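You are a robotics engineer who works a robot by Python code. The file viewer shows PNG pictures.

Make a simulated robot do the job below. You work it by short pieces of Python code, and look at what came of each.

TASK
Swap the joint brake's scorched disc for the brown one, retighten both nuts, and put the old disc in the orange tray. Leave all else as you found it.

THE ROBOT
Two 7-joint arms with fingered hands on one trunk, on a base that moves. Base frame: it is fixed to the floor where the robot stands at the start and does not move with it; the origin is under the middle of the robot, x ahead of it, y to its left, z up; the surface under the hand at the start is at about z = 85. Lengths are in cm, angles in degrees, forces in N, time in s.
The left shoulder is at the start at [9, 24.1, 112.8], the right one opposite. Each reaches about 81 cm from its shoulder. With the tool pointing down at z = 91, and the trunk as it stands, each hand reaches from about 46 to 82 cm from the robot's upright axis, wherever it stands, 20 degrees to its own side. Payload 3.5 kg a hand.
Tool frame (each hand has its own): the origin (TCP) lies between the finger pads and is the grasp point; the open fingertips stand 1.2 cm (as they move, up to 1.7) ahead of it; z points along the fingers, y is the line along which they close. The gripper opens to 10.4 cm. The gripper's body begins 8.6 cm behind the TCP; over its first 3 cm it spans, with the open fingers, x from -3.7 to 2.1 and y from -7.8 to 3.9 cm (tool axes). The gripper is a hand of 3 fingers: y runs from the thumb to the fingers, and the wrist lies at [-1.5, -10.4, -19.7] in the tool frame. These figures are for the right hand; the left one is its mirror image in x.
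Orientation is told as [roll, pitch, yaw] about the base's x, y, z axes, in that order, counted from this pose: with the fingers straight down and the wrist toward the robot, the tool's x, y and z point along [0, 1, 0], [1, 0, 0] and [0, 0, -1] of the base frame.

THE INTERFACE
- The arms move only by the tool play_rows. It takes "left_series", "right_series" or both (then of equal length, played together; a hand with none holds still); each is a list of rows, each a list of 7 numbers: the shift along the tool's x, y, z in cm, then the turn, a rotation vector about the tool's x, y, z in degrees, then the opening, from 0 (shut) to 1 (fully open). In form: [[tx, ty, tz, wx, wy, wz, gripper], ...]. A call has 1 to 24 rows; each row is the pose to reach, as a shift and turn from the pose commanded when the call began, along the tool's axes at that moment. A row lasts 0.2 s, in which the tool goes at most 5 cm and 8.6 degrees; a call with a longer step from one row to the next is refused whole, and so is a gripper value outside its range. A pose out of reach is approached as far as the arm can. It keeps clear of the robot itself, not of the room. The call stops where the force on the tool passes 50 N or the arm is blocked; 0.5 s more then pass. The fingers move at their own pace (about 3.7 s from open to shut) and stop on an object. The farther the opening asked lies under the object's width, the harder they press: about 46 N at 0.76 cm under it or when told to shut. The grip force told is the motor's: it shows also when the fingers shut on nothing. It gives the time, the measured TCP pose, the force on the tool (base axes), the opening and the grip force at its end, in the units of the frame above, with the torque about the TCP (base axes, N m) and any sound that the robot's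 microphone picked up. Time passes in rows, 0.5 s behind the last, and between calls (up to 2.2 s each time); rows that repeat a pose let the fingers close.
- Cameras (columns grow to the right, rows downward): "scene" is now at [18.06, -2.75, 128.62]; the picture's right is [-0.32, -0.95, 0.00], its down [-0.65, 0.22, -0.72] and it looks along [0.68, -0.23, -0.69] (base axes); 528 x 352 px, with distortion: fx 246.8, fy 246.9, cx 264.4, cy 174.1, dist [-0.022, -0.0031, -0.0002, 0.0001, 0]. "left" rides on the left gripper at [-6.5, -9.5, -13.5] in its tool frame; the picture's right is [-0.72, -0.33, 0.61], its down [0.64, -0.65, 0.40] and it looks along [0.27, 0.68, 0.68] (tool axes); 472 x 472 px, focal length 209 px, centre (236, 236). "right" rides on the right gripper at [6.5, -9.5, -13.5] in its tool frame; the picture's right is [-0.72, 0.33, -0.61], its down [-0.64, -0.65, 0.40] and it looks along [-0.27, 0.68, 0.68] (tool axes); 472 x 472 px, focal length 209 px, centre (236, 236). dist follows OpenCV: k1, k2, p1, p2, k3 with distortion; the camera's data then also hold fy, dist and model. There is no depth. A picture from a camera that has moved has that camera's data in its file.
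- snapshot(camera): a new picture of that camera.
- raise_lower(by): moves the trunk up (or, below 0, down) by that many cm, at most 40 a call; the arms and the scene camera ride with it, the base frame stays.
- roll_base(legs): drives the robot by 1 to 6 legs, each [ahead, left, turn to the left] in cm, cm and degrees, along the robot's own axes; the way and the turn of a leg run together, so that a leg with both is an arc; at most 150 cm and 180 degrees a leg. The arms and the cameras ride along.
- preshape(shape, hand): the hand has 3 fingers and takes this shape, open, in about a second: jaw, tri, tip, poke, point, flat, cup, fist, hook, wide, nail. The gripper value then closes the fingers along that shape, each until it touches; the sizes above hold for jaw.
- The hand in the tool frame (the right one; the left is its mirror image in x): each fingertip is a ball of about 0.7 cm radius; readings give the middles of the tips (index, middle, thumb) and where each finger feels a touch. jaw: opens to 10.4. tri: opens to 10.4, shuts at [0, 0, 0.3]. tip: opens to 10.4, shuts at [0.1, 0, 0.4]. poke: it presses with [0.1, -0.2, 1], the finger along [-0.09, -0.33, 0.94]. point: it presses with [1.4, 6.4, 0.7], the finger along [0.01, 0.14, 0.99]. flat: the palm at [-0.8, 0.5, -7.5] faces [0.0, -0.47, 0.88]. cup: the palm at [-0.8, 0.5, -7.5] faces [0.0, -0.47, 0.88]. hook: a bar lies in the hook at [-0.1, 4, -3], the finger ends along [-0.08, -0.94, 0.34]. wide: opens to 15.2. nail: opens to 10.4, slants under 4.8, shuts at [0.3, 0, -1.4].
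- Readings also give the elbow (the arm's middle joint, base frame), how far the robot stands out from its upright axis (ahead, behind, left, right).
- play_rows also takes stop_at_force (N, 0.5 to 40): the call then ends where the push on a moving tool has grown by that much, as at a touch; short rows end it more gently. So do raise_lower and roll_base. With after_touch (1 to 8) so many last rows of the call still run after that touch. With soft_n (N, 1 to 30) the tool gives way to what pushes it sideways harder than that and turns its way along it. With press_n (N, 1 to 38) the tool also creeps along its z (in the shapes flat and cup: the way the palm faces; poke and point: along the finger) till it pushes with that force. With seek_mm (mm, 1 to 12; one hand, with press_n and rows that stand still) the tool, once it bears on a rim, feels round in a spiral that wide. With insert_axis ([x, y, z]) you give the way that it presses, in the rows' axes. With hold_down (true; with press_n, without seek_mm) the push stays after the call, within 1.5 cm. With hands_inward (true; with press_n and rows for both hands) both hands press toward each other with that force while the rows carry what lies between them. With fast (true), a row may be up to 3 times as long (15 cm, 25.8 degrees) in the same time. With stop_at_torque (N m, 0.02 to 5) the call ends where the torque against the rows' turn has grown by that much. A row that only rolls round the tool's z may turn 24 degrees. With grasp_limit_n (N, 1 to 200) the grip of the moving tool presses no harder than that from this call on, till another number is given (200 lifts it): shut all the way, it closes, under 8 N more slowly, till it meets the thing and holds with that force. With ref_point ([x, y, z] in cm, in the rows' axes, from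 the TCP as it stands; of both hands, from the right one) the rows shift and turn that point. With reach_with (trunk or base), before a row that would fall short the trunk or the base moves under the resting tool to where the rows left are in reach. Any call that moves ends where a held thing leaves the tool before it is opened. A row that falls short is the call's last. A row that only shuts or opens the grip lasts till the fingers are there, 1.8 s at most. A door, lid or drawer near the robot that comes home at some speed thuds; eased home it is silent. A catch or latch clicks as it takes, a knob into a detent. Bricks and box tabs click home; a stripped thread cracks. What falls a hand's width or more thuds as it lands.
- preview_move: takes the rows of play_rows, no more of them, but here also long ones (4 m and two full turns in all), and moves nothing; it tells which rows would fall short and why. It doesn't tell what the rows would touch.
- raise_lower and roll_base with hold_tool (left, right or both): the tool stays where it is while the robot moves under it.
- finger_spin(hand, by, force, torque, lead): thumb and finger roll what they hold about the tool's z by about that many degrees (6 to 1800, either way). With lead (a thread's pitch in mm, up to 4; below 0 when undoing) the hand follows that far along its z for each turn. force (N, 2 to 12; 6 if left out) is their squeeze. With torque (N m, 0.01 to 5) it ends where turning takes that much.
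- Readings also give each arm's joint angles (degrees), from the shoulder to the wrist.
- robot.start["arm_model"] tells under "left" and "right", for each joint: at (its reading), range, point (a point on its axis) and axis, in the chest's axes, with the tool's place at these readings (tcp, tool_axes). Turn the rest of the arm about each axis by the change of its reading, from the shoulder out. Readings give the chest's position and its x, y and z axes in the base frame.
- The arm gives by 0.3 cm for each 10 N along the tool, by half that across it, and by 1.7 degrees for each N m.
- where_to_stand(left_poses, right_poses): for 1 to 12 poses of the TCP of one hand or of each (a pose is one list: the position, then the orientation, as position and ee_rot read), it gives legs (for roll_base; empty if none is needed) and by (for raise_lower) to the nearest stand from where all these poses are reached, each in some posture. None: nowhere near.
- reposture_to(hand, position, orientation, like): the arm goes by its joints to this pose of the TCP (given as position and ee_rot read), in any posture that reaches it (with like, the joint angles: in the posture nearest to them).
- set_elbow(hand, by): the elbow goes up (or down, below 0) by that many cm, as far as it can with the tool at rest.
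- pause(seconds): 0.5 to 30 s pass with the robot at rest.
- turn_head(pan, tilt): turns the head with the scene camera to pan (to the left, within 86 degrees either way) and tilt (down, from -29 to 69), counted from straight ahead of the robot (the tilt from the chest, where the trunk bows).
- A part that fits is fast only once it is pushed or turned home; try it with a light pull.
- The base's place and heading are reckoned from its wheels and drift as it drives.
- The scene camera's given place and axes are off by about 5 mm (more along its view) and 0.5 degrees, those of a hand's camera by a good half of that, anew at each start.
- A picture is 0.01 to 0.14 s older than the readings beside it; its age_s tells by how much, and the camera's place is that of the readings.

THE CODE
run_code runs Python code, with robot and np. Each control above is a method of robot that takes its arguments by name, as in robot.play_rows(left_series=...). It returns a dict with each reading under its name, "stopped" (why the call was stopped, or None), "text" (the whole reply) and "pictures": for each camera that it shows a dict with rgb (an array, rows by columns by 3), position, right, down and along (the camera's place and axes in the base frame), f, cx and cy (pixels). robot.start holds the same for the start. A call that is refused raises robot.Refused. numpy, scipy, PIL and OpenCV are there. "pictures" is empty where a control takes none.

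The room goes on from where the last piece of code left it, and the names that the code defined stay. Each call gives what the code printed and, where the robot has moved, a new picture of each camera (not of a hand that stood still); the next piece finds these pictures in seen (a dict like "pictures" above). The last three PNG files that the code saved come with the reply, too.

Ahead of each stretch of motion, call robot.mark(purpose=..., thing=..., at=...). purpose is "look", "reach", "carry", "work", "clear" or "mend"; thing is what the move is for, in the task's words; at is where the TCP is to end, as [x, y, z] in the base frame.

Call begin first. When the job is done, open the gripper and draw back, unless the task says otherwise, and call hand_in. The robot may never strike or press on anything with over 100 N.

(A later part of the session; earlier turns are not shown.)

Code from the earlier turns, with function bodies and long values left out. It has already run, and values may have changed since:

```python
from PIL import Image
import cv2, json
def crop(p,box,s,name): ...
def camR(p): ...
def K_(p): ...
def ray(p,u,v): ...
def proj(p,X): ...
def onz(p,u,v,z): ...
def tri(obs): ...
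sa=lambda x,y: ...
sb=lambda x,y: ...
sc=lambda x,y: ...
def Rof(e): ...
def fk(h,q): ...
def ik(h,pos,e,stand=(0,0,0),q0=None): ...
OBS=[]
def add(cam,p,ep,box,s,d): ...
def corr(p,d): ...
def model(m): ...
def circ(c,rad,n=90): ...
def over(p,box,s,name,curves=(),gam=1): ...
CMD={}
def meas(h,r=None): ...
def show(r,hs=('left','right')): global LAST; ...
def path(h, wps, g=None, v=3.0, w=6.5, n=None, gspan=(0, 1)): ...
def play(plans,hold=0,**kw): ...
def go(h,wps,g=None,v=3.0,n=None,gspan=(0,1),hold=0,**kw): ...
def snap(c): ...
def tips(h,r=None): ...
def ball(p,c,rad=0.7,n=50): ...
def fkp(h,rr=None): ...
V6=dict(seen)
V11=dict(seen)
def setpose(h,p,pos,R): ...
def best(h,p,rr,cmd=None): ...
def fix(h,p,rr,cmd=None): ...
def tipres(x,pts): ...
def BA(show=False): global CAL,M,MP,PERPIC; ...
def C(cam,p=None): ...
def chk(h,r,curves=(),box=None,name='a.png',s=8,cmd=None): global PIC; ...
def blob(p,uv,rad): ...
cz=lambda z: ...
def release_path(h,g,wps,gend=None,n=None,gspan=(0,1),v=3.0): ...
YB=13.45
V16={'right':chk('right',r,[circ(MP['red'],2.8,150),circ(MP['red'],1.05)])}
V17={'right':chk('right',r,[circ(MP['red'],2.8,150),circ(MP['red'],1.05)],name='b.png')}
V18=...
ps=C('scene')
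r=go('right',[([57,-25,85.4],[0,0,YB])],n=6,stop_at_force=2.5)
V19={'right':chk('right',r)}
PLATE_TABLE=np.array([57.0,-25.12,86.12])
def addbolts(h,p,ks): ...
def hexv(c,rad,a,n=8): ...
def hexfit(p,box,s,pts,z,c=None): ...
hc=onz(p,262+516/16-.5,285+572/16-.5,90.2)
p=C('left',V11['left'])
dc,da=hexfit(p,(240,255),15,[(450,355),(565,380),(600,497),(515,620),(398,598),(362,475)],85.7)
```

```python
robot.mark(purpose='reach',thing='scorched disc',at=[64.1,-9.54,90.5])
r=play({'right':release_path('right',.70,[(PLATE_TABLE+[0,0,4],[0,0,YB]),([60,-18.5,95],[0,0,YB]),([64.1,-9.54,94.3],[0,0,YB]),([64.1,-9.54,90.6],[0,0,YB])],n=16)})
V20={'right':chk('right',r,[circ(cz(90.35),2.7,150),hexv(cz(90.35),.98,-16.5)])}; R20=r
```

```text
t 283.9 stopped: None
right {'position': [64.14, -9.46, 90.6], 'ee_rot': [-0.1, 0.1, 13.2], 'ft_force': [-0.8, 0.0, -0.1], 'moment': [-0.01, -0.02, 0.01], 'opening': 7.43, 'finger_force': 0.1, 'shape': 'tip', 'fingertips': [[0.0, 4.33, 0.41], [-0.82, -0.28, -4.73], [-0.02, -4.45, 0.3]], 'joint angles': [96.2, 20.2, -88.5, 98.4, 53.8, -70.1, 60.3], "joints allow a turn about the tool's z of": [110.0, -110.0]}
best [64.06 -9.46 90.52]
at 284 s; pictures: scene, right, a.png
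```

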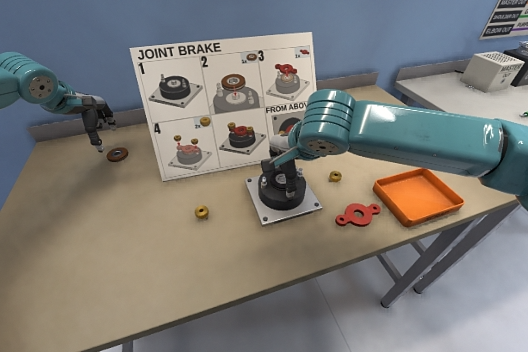

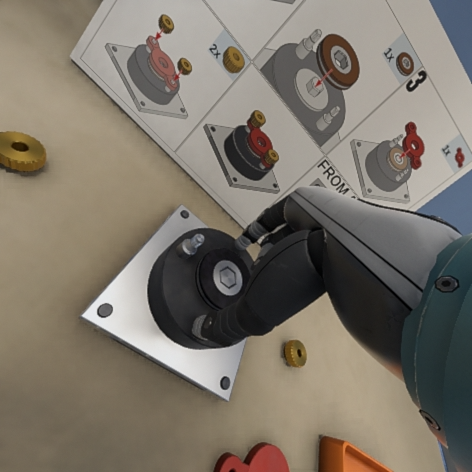

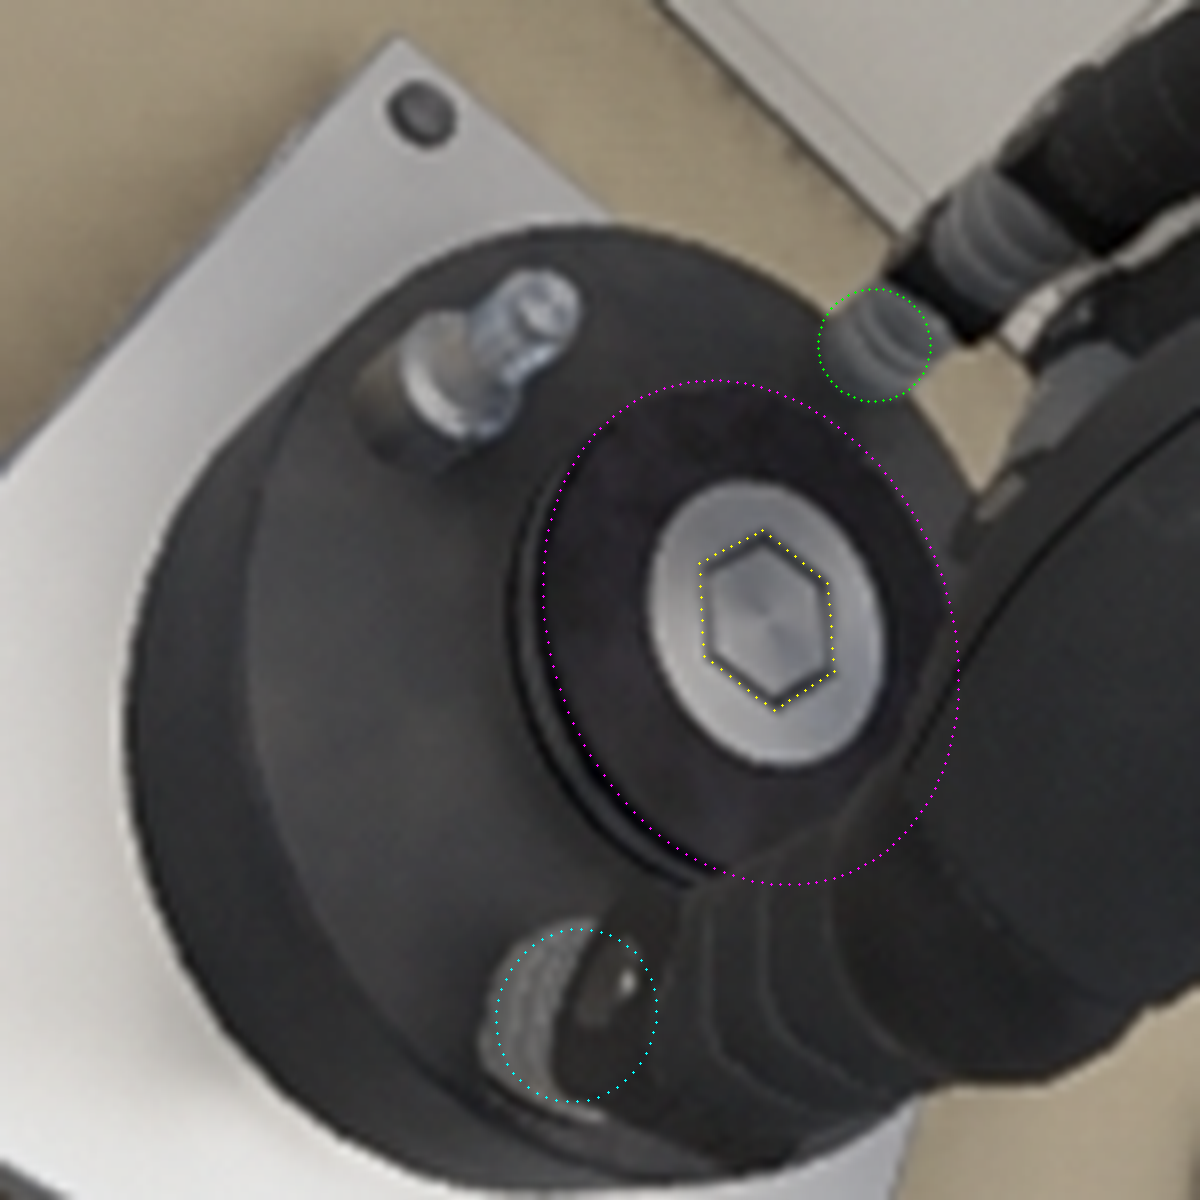

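```python
r=go('right',[([64.14,-9.58,90.55],[0,0,YB])],g=0.42,n=1,hold=3,grasp_limit_n=10)
if r['right_finger_force']>6 and r['right_opening']>4.55:
    robot.mark(purpose='carry',thing='scorched disc',at=[60.4,-39.9,86.4])
    r=go('right',[([64.14,-9.58,92.2],[0,0,YB])],n=3,stop_at_force=6)
    if not r['stopped'] and r['right_opening']>4.5:
        r=go('right',[([64.1,-10,94.6],[0,0,YB]),([61,-35,94],[0,0,-15]),([60.4,-39.9,90],[0,0,-20])])
V21={'right':chk('right',r)}; R21=r
```

```text
t 285.6 stopped: None
right {'position': [64.04, -9.46, 90.44], 'ee_rot': [-0.1, 0.1, 13.1], 'ft_force': [1.3, 0.0, 0.2], 'mean force': [0.73, -0.1, 0.0], 'moment': [0.03, 0.03, 0.01], 'opening': 4.83, 'finger_force': 10.1, 'shape': 'tip', 'fingertips': [[0.05, 3.09, 0.4], [-0.86, -0.27, -5.73], [0.03, -3.25, 0.27]], 'touch': [[-0.04, 2.7, 0.38], None, [-0.06, -2.67, 0.28]], 'joint angles': [96.1, 20.3, -88.5, 98.4, 53.8, -70.0, 60.2], "joints allow a turn about the tool's z of": [110.0, -110.0]}
t 286.7 stopped: None
right {'position': [64.15, -9.51, 92.12], 'ee_rot': [0.0, 0.1, 13.1], 'ft_force': [0.0, -0.5, 1.2], 'moment': [-0.01, 0.01, -0.01], 'opening': 4.81, 'finger_force': 10.3, 'shape': 'tip', 'fingertips': [[0.05, 3.09, 0.4], [-0.88, -0.19, -5.85], [0.03, -3.25, 0.27]], 'touch': [[-0.04, 2.72, 0.39], None, [0.01, -2.65, 0.26]], 'joint angles': [98.7, 20.2, -88.4, 98.4, 56.3, -70.7, 60.0], "joints allow a turn about the tool's z of": [110.0, -110.0]}
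t 290.1 stopped: None
right {'position': [60.26, -39.71, 90.12], 'ee_rot': [-0.4, 0.1, -20.1], 'ft_force': [0.6, 0.8, 0.0], 'moment': [-0.01, 0.01, 0.0], 'opening': 4.81, 'finger_force': 10.2, 'shape': 'tip', 'fingertips': [[0.05, 3.09, 0.4], [-0.88, -0.19, -5.85], [0.03, -3.25, 0.27]], 'touch': [[0.01, 2.75, 0.38], None, [-0.01, -2.64, 0.23]], 'joint angles': [94.6, 59.9, -87.1, 108.8, 52.8, -70.7, 64.9], "joints allow a turn about the tool's z of": [150.0, -140.0]}
best [ 60.3  -39.76  90.19]
at 290 s; pictures: scene, right, a.png
```

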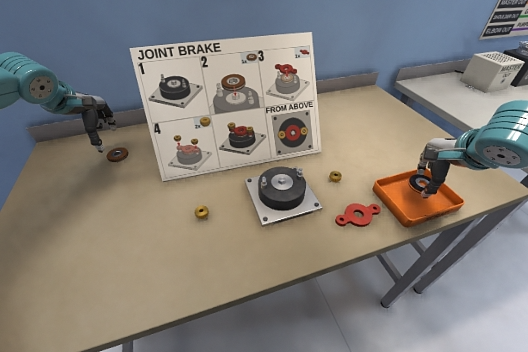

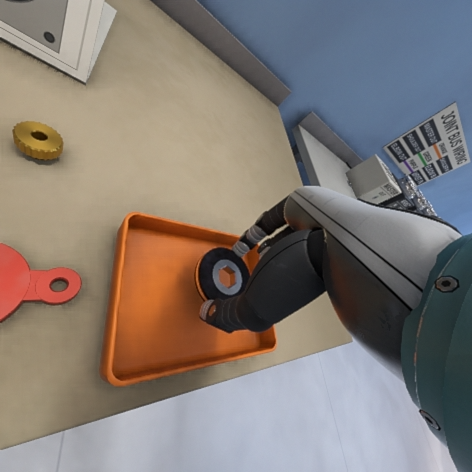

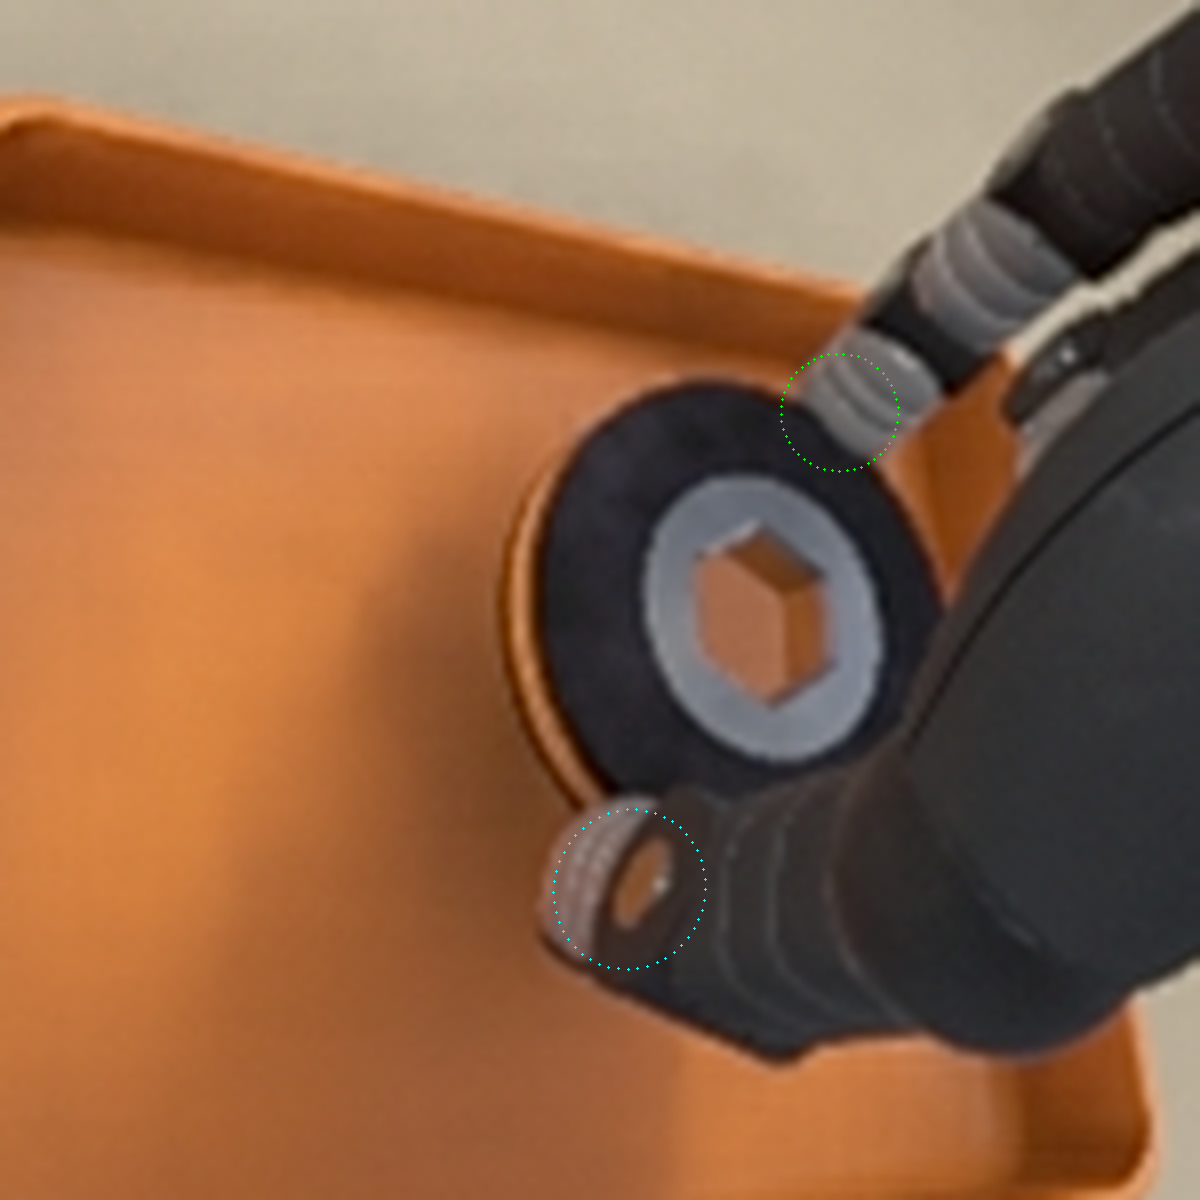

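```python
p=C('right',V21['right'])
tc=[onz(p,*uv,87.3) for uv in [(127,212),(104,384),(276,350)]]; print(tc,(tc[0]+tc[2])/2)
r=go('right',[([60.5,-39.9,85.9],[0,0,-20])],n=10,stop_at_force=2.5)
V22={'right':chk('right',r)}; R22=r
```

```text
[array([ 64.11, -31.07,  87.3 ]), array([ 52.49, -33.61,  87.3 ]), array([ 55.68, -48.49,  87.3 ])] [ 59.89 -39.78  87.3 ]
t 292.6 stopped: stopped in row 10 (right hand): the force on the tool changed by as much as was asked; the commanded pose now lies on the row's line, as far along as the tool got
right {'position': [60.43, -39.76, 86.57], 'ee_rot': [-0.3, 0.0, -20.0], 'ft_force': [-0.2, 0.4, -0.1], 'moment': [-0.03, -0.02, -0.02], 'opening': 4.81, 'finger_force': 9.8, 'shape': 'tip', 'fingertips': [[0.05, 3.09, 0.4], [-0.88, -0.19, -5.85], [0.03, -3.25, 0.27]], 'touch': [[-0.01, 2.75, 0.44], None, [-0.1, -2.67, 0.33]], 'joint angles': [92.1, 59.2, -90.6, 107.3, 48.7, -66.3, 67.6], "joints allow a turn about the tool's z of": [150.0, -140.0]}
stopped in row 10 (right hand) : the force on the tool changed by as much as was asked; the commanded pose now lies on the row's line, as far along as the tool got
best [ 60.46 -39.76  86.49]
at 293 s; pictures: scene, right, a.png
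```

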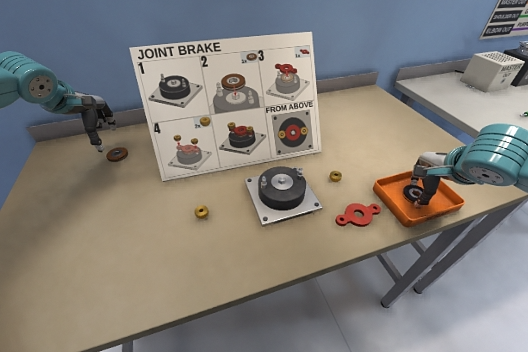

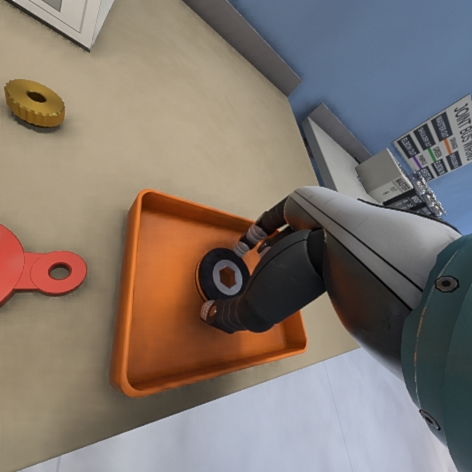

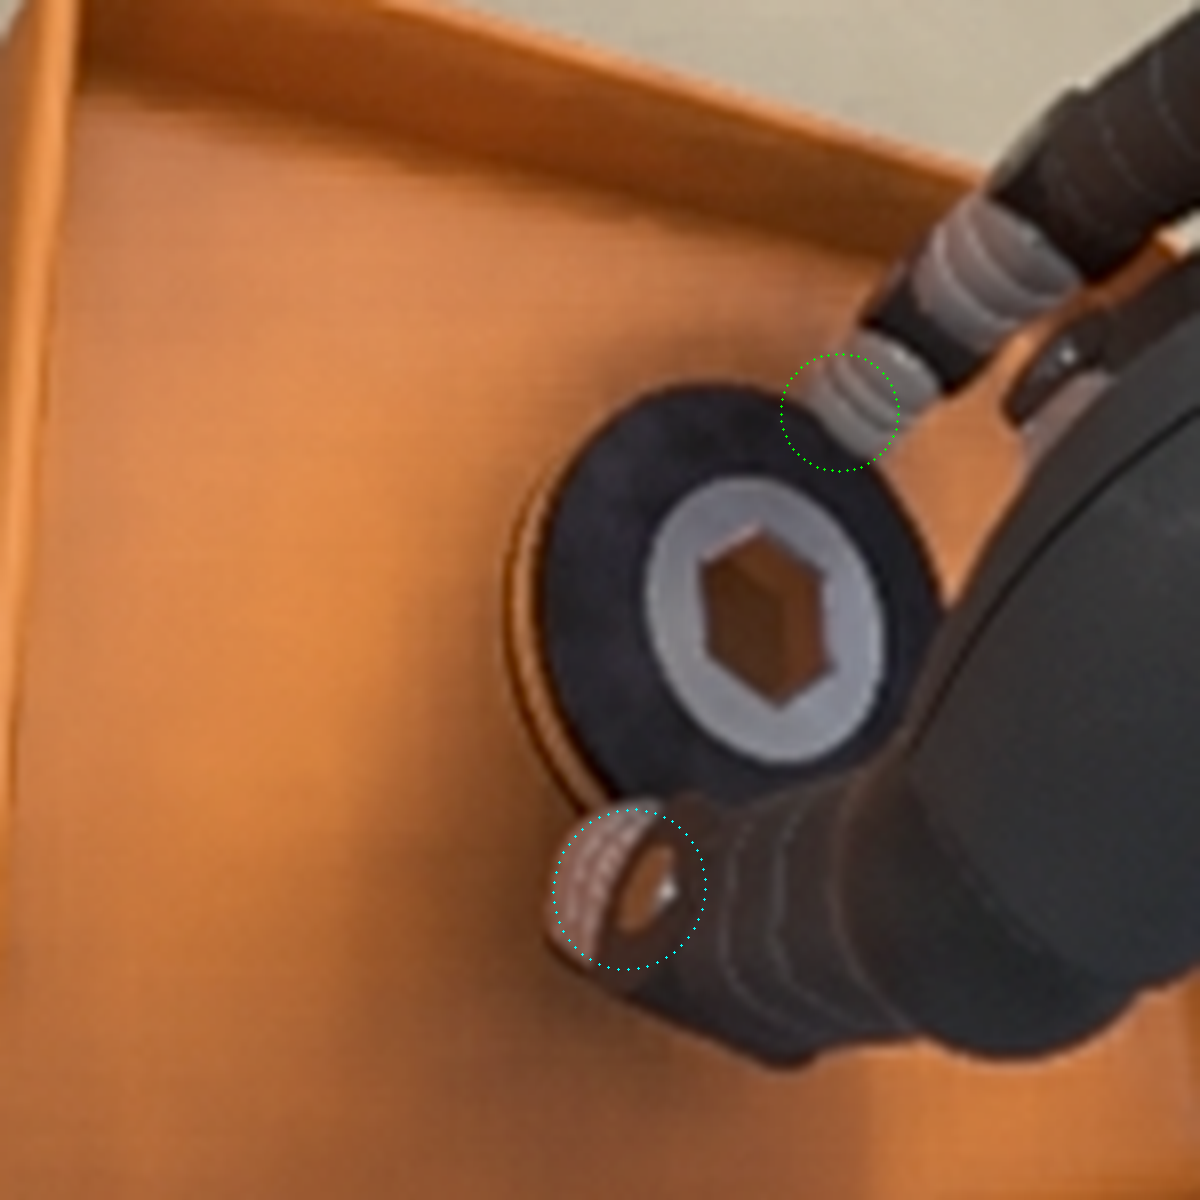

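```python
CMD['right']=(np.array([60.46,-39.78,86.5]),Rof([0,0,-20]))
CMD['left']=(np.array([81.42,32.94,92.12]),Rof([0,-.15,0.1]))
robot.mark(purpose='clear',thing='scorched disc',at=[57.5,-29.5,92])
r=play({'right':release_path('right',.62,[([60.46,-39.78,90.5],[0,0,-20]),([57.5,-29.5,92],[0,0,YB])],gend=.7,n=10,gspan=(.5,1))})
robot.mark(purpose='reach',thing='brown disc',at=[82.53,33.36,86.1])
r=go('left',[([82.5,33.35,89],[0,0,0]),([82.53,33.36,86.7],[0,0,0])],n=5)
V23={'left':chk('left',r,[circ(dc,2.7,150),hexv(dc,.98,da)]),'right':fix('right',snap('right'),r)}; R23=r
over(C('right',V23['right']),(60,60,240,240),7,'b.png',[hexv(cz(90.2),.88,-16.5,4)],gam=.7)
```

```text
t 296.1 stopped: None
right {'position': [57.5, -29.43, 91.89], 'ee_rot': [-0.1, 0.0, 13.5], 'ft_force': [0.0, 0.7, -0.1], 'moment': [-0.01, 0.0, 0.0], 'opening': 7.27, 'finger_force': 0.1, 'shape': 'tip', 'fingertips': [[0.05, 4.26, 0.42], [-0.92, -0.38, -4.86], [-0.11, -4.4, 0.32]], 'joint angles': [96.4, 58.5, -86.7, 117.4, 64.2, -60.8, 40.9], "joints allow a turn about the tool's z of": [140.0, -190.0]}
t 297.5 stopped: None
left {'position': [82.5, 33.43, 86.7], 'ee_rot': [0.0, -0.2, 0.1], 'ft_force': [0.1, -0.2, 0.3], 'moment': [0.01, -0.01, 0.01], 'opening': 7.41, 'finger_force': 0.0, 'shape': 'tip', 'fingertips': [[0.01, 4.29, 0.39], [0.97, -0.42, -4.79], [-0.02, -4.43, 0.28]], 'joint angles': [109.5, 53.4, -119.3, 66.0, 85.0, -37.6, 31.2], "joints allow a turn about the tool's z of": [40.0, -80.0]}
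best [82.57 33.42 86.69]
at 298 s; pictures: scene, right, left, a.png, b.png
```

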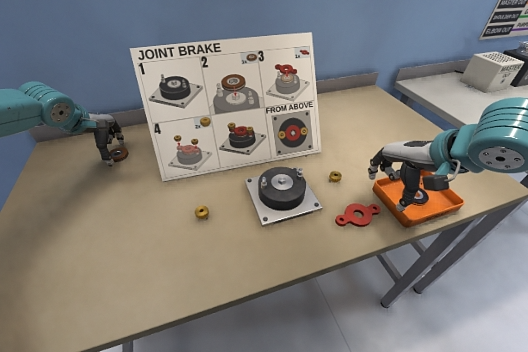

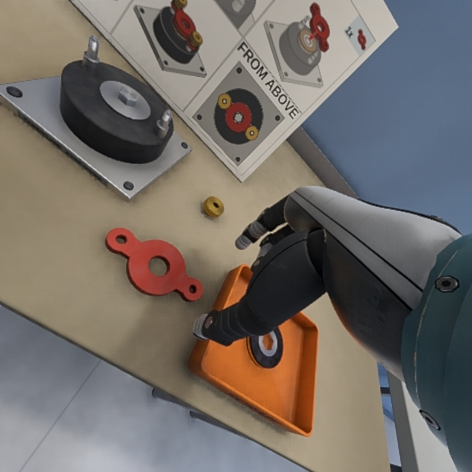

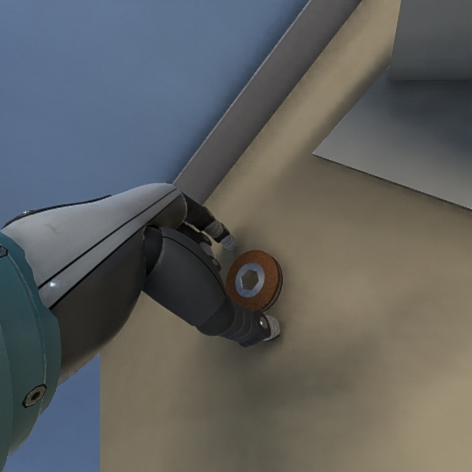

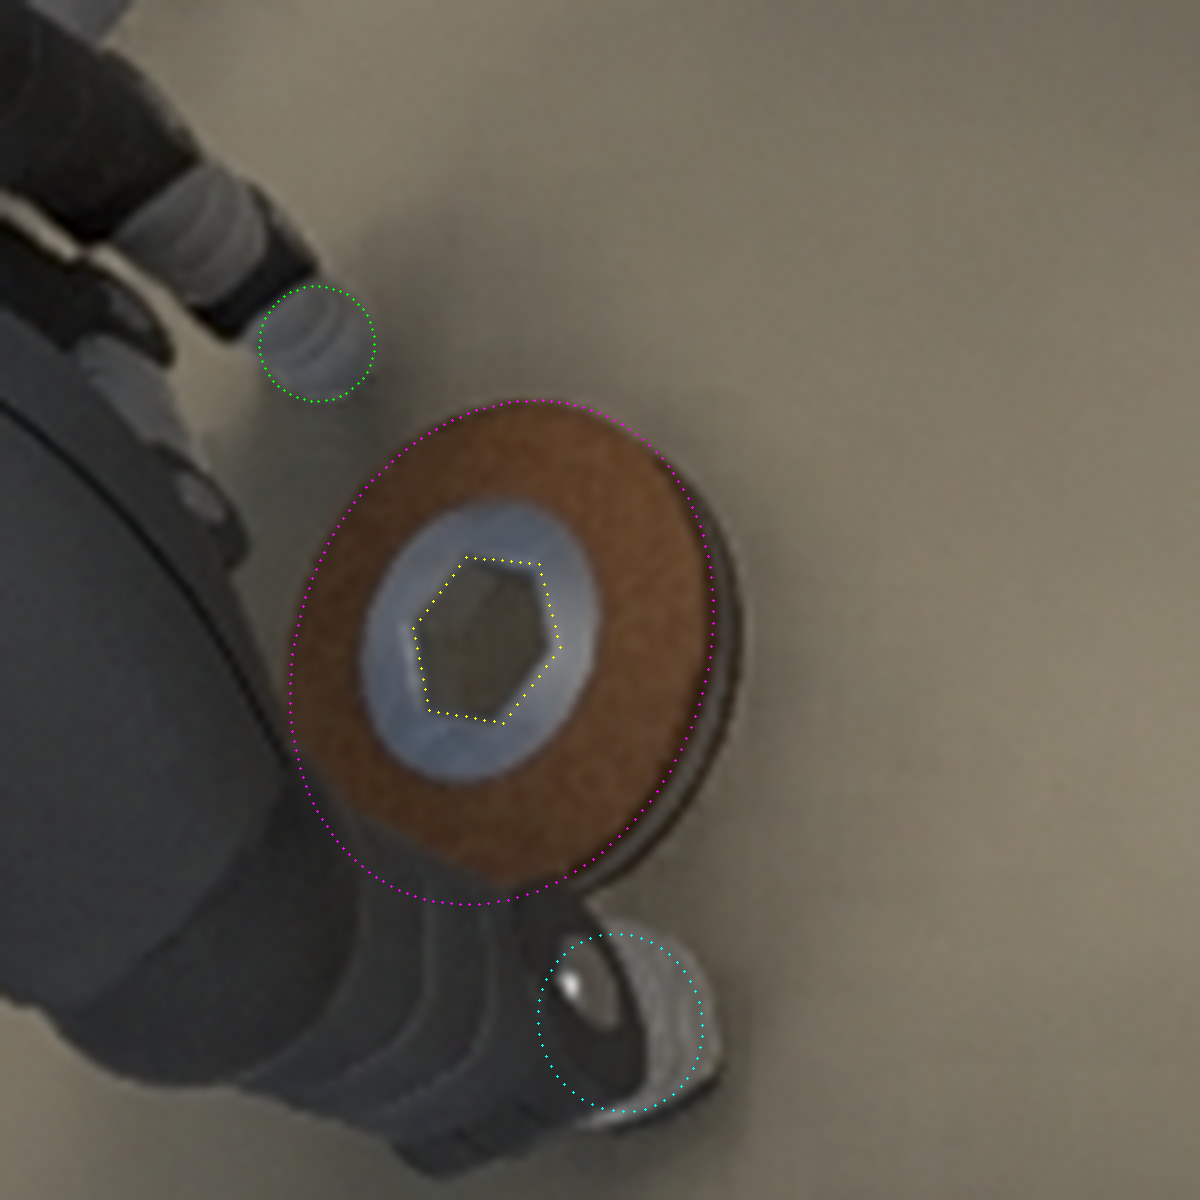

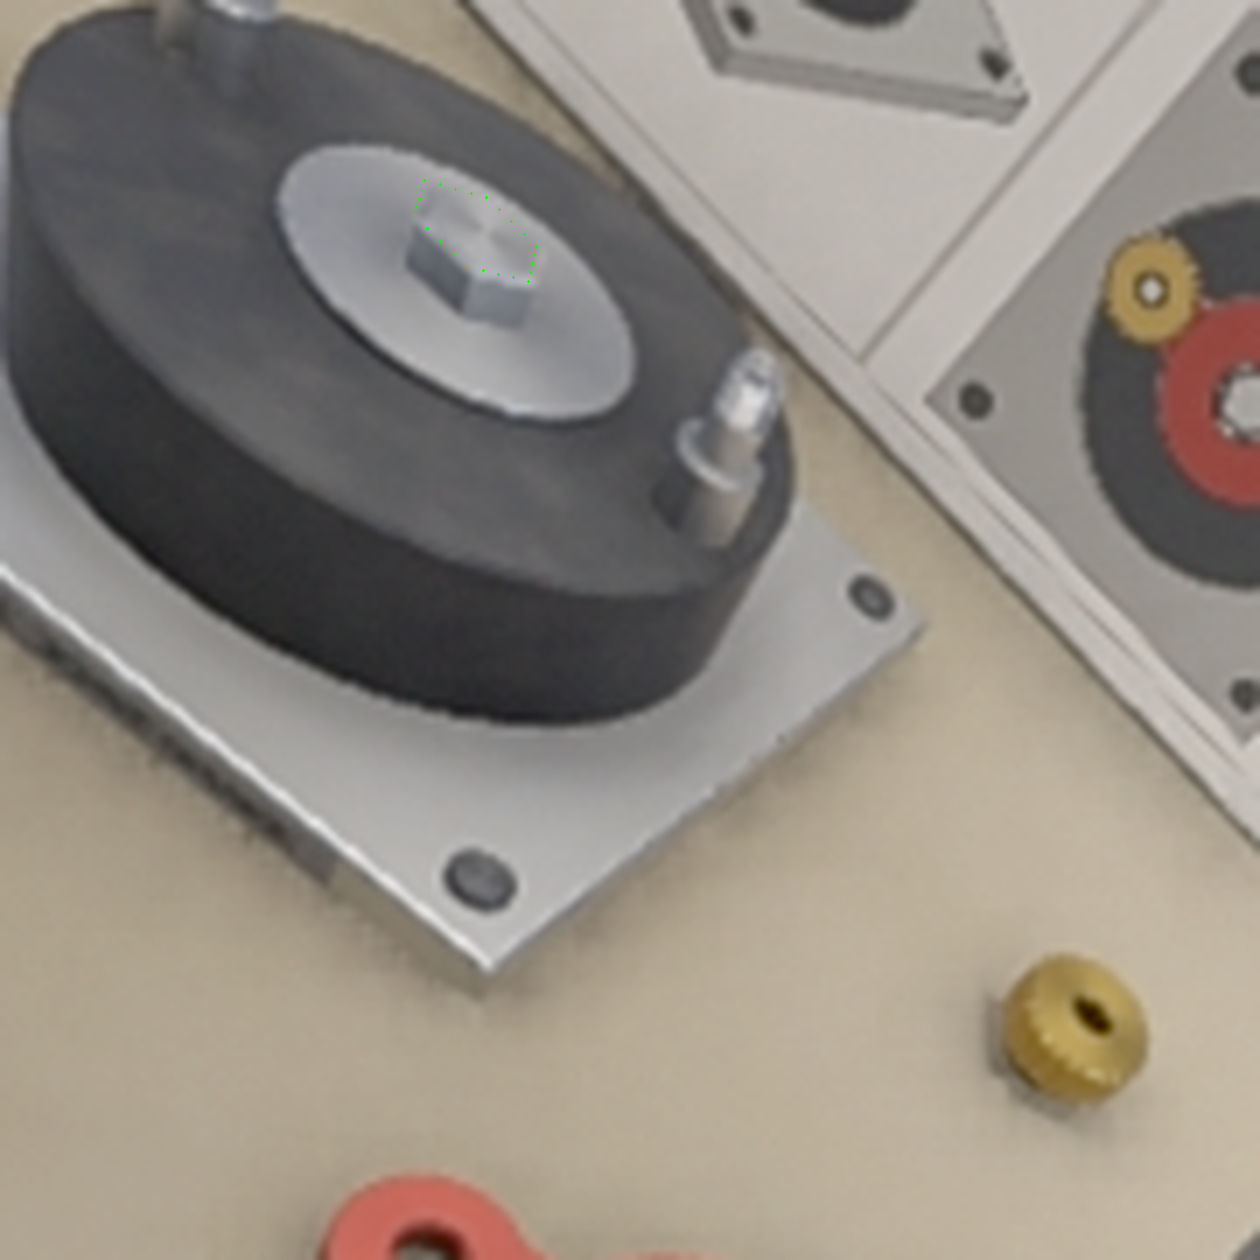

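```python
r=go('left',[([82.52,33.36,85.7],[0,0,0])],n=5,stop_at_force=2.5)
r=go('left',[(CMD['left'][0],r['left_ee_rot'])],g=0.42,n=1,hold=3,grasp_limit_n=10)
V24={'left':chk('left',r,[circ(dc,2.7,150),hexv(dc,.98,da)],name='b.png')}; R24=r
CMD['left']=V24['left']['fixed']
if r['left_finger_force']>6 and r['left_opening']>4.5:
    robot.mark(purpose='carry',thing='brown disc',at=[64.1,-9.55,90.7])
    r=go('left',[(CMD['left'][0]+[0,0,2.0],[0,0,0])],n=3)
    V25={'left':chk('left',r)}; R25=r
# rectified view of the label on the brake's front edge
p=C('right',V19['right']); a=np.radians(M[2]); eu=np.array([np.cos(a),np.sin(a),0]); ev=np.array([-np.sin(a),np.cos(a),0])
vv,zz=np.meshgrid(np.linspace(7,-7,1400),np.linspace(86.5,84.3,220))
X=np.array([M[0],M[1],0])-7*eu+vv[...,None]*ev+zz[...,None]*[0,0,1]
uv=proj(p,X.reshape(-1,3)).reshape(220,1400,2).astype(np.float32)
Image.fromarray((255*(cv2.remap(p['rgb'],uv[...,0],uv[...,1],cv2.INTER_CUBIC)/255.)**.6).astype(np.uint8)).save('c.png')
```

```text
t 299.1 stopped: stopped in row 5 (left hand): the force on the tool changed by as much as was asked; the commanded pose now lies on the row's line, as far along as the tool got
left {'position': [82.51, 33.32, 86.16], 'ee_rot': [0.0, -0.2, 0.2], 'ft_force': [0.0, -0.3, 0.8], 'moment': [0.03, 0.06, 0.0], 'opening': 7.37, 'finger_force': 0.0, 'shape': 'tip', 'fingertips': [[0.01, 4.29, 0.39], [0.97, -0.42, -4.79], [-0.02, -4.43, 0.28]], 'touch': [None, None, [-0.38, -5.03, 1.09]], 'joint angles': [108.8, 53.4, -119.2, 66.0, 84.5, -37.1, 31.7], "joints allow a turn about the tool's z of": [40.0, -80.0]}
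stopped in row 5 (left hand) : the force on the tool changed by as much as was asked; the commanded pose now lies on the row's line, as far along as the tool got
t 301.1 stopped: None
left {'position': [82.48, 33.34, 86.28], 'ee_rot': [0.0, -0.3, 0.1], 'ft_force': [-0.2, 0.7, 2.1], 'mean force': [0.15, 0.41, 1.61], 'moment': [-0.01, -0.01, -0.01], 'opening': 4.73, 'finger_force': 9.7, 'shape': 'tip', 'fingertips': [[-0.03, 2.99, 0.45], [0.79, -0.36, -5.7], [0.02, -3.27, 0.33]], 'touch': [[-0.03, 2.71, 0.54], None, [-0.1, -2.94, 0.38]], 'joint angles': [108.8, 53.4, -119.2, 66.1, 84.4, -37.1, 31.7], "joints allow a turn about the tool's z of": [40.0, -80.0]}
best [82.51 33.38 86.2 ]
t 302.0 stopped: None
left {'position': [82.41, 33.4, 88.19], 'ee_rot': [0.1, 0.3, 0.2], 'ft_force': [0.3, 0.0, -0.7], 'moment': [0.02, 0.02, -0.04], 'opening': 4.73, 'finger_force': 9.3, 'shape': 'tip', 'fingertips': [[-0.03, 2.99, 0.45], [0.88, -0.32, -5.82], [0.02, -3.27, 0.33]], 'touch': [[0.02, 2.54, 0.32], None, [-0.1, -2.84, 0.4]], 'joint angles': [110.8, 53.7, -118.0, 66.2, 85.7, -40.5, 30.0], "joints allow a turn about the tool's z of": [40.0, -80.0]}
best [82.52 33.4  88.18]
at 302 s; pictures: scene, left, b.png, a.png, c.png
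```

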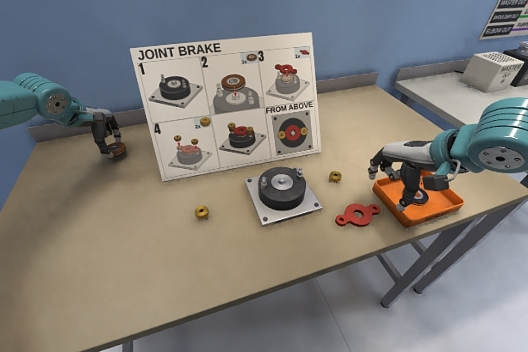

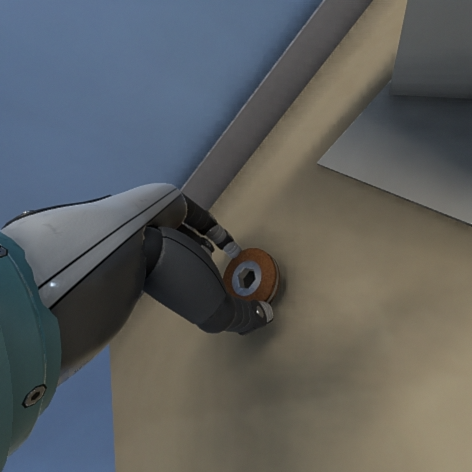

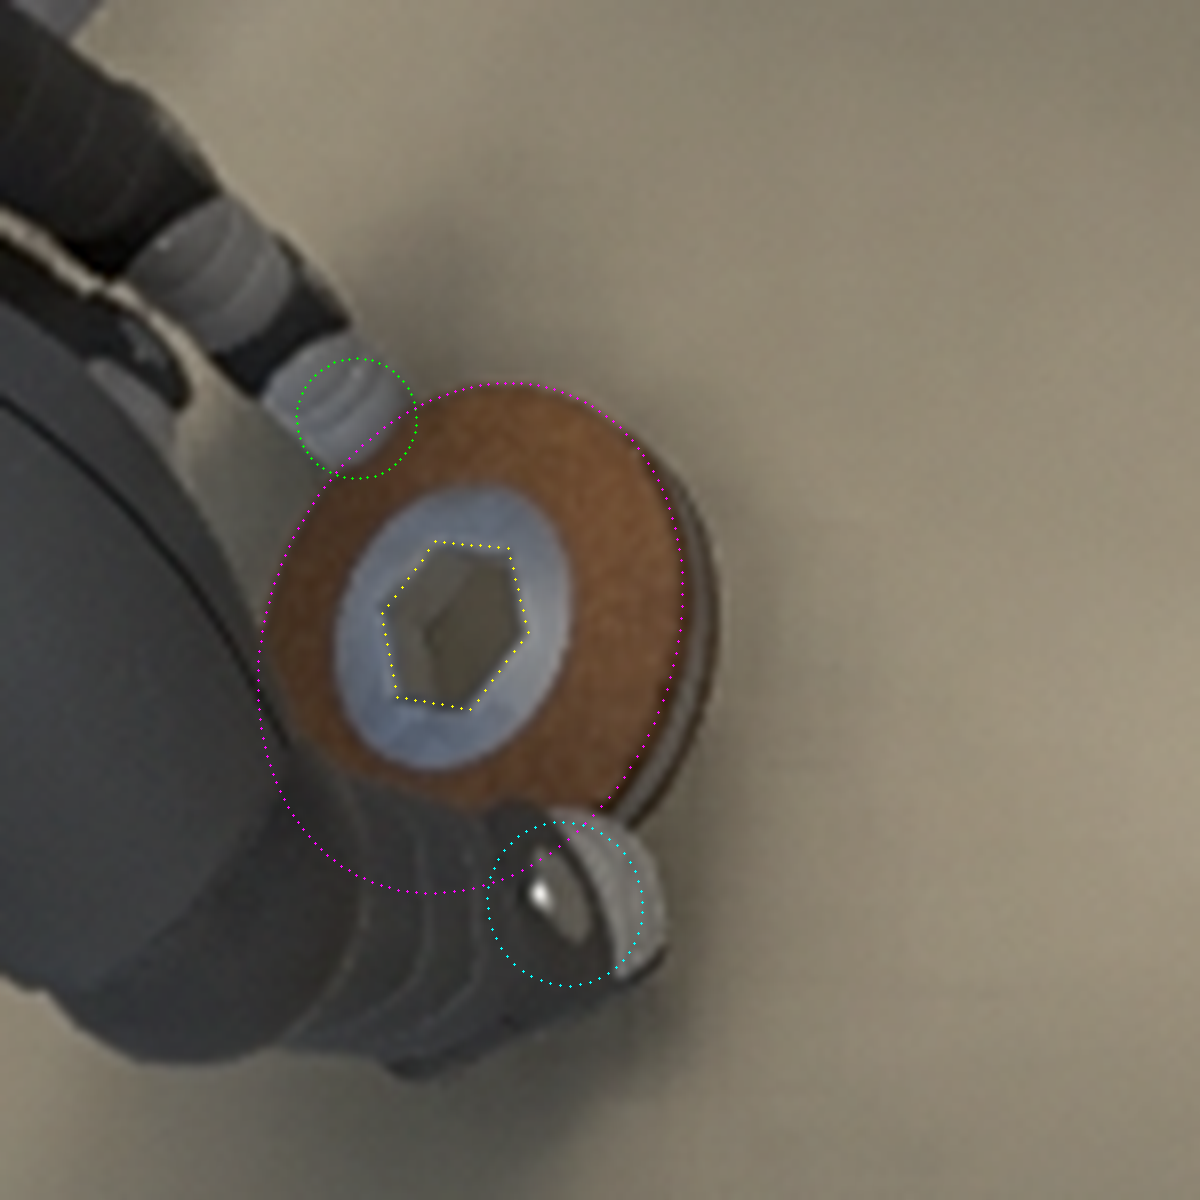

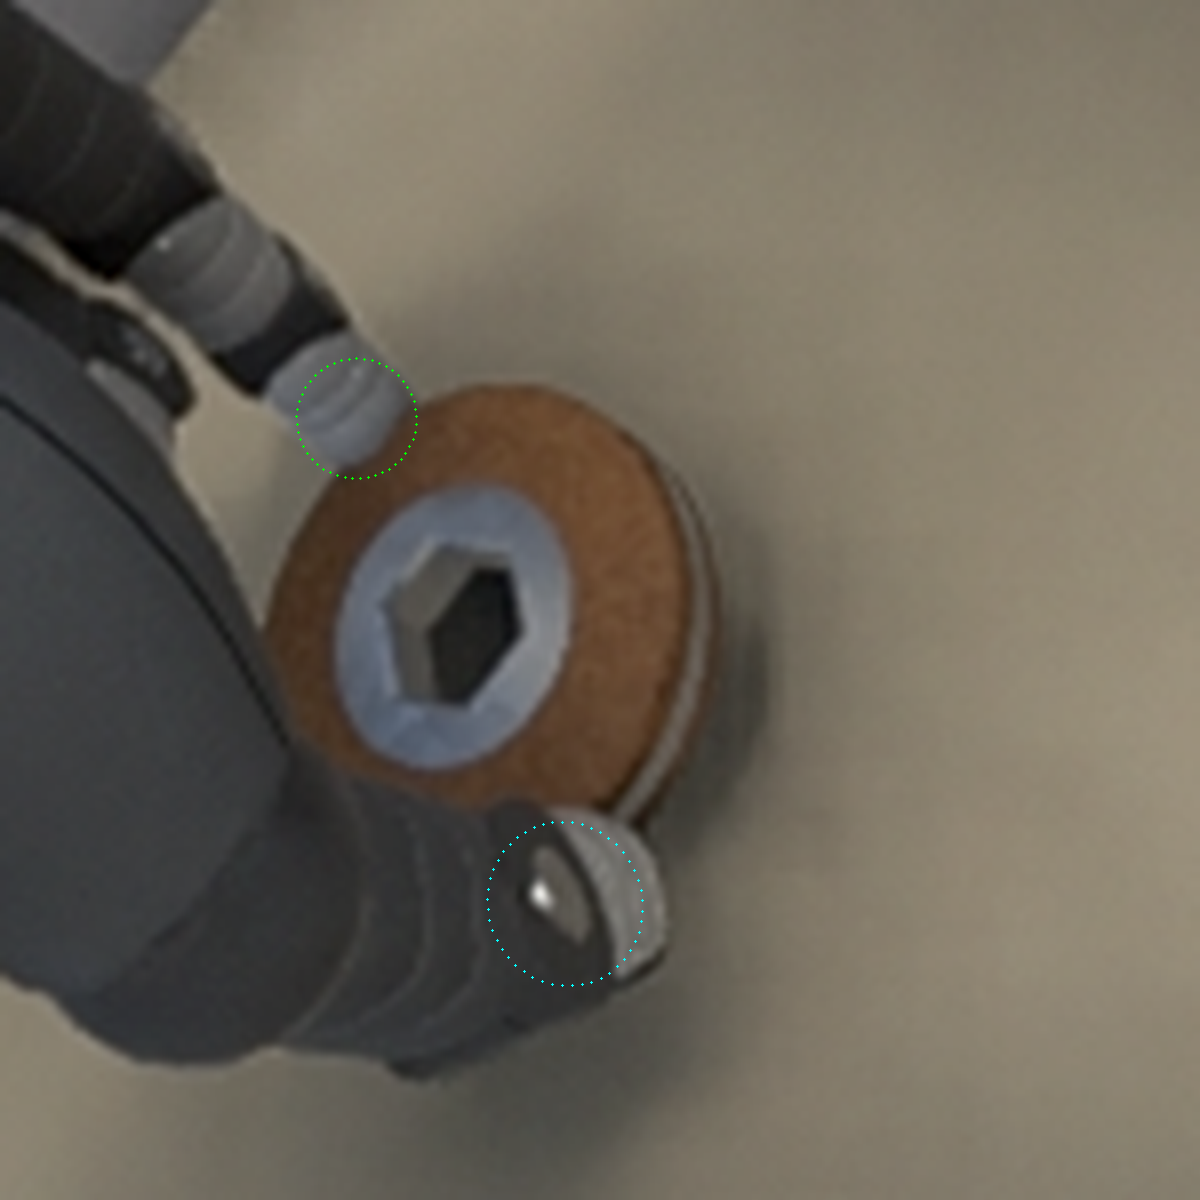

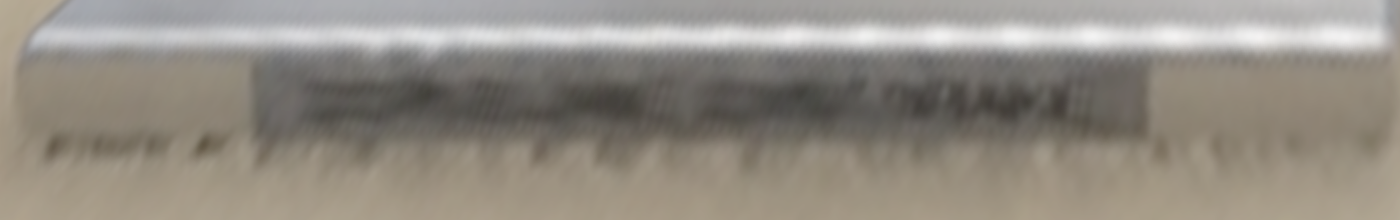

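```python
p=C('left',V25['left']); tp,tR=V25['left']['fixed']
c_,a_=hexfit(p,(190,200),8,[(436,541),(510,551),(526,635),(467,709),(396,695),(382,609)],tp[2]-.45)
DOFF=tR.T@(c_-tp); DANG=a_-R25['left_ee_rot'][2]; print(DOFF,DANG)
YD=M[2]-30-DANG; print(YD)
hub=cz(0)-Rof([0,0,YD])@[DOFF[0],DOFF[1],0]
CMD['left']=(tp,Rof([0.05,.15,0.15]))
r=go('left',[([80,33,92.5],[0,0,0]),([66,24,95],[0,0,0]),([63.5,2,95],[0,0,YD]),(hub+[0,0,94.6],[0,0,YD]),(hub+[0,0,92.1],[0,0,YD])],n=24)
V26={'left':chk('left',r,[hexv(cz(90.2),.88,M[2]-30),hexv(cz(91.65),.98,M[2]-30),np.array([MP[k] for k in ('FL','FR','NL','NR')])],box=(190,190,400,400),s=6),'right':fix('right',snap('right'),r)}; R26=r
over(C('right',V26['right']),(60,20,220,180),8,'b.png',[hexv(cz(90.2),.88,-16.5,4),circ(cz(91.65),2.7),circ(cz(90.85),2.7)],gam=.7)
```

```text
c [82.47 33.34 87.73] r [0.97 0.97 0.96 0.96 0.97 0.98] ang [ -13.7   -75.69 -134.15  165.34  106.5    44.9 ] mean -14.465909805713293
[-0.06 -0.05  0.45] -14.665909805713293
-1.8588683483866202
t 307.2 stopped: None
left {'position': [64.09, -9.57, 92.13], 'ee_rot': [-0.1, -0.1, -2.0], 'ft_force': [-0.2, -0.2, -0.6], 'moment': [0.01, 0.03, 0.01], 'opening': 4.73, 'finger_force': 9.7, 'shape': 'tip', 'fingertips': [[-0.03, 2.99, 0.45], [0.88, -0.32, -5.82], [0.02, -3.27, 0.33]], 'touch': [[-0.09, 2.52, 0.4], None, [-0.09, -2.83, 0.36]], 'joint angles': [115.8, 9.5, -109.4, 95.5, 65.0, -75.6, 100.7], "joints allow a turn about the tool's z of": [140.0, -80.0]}
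best [64.07 -9.48 92.14]
at 307 s; pictures: scene, left, a.png, b.png
```

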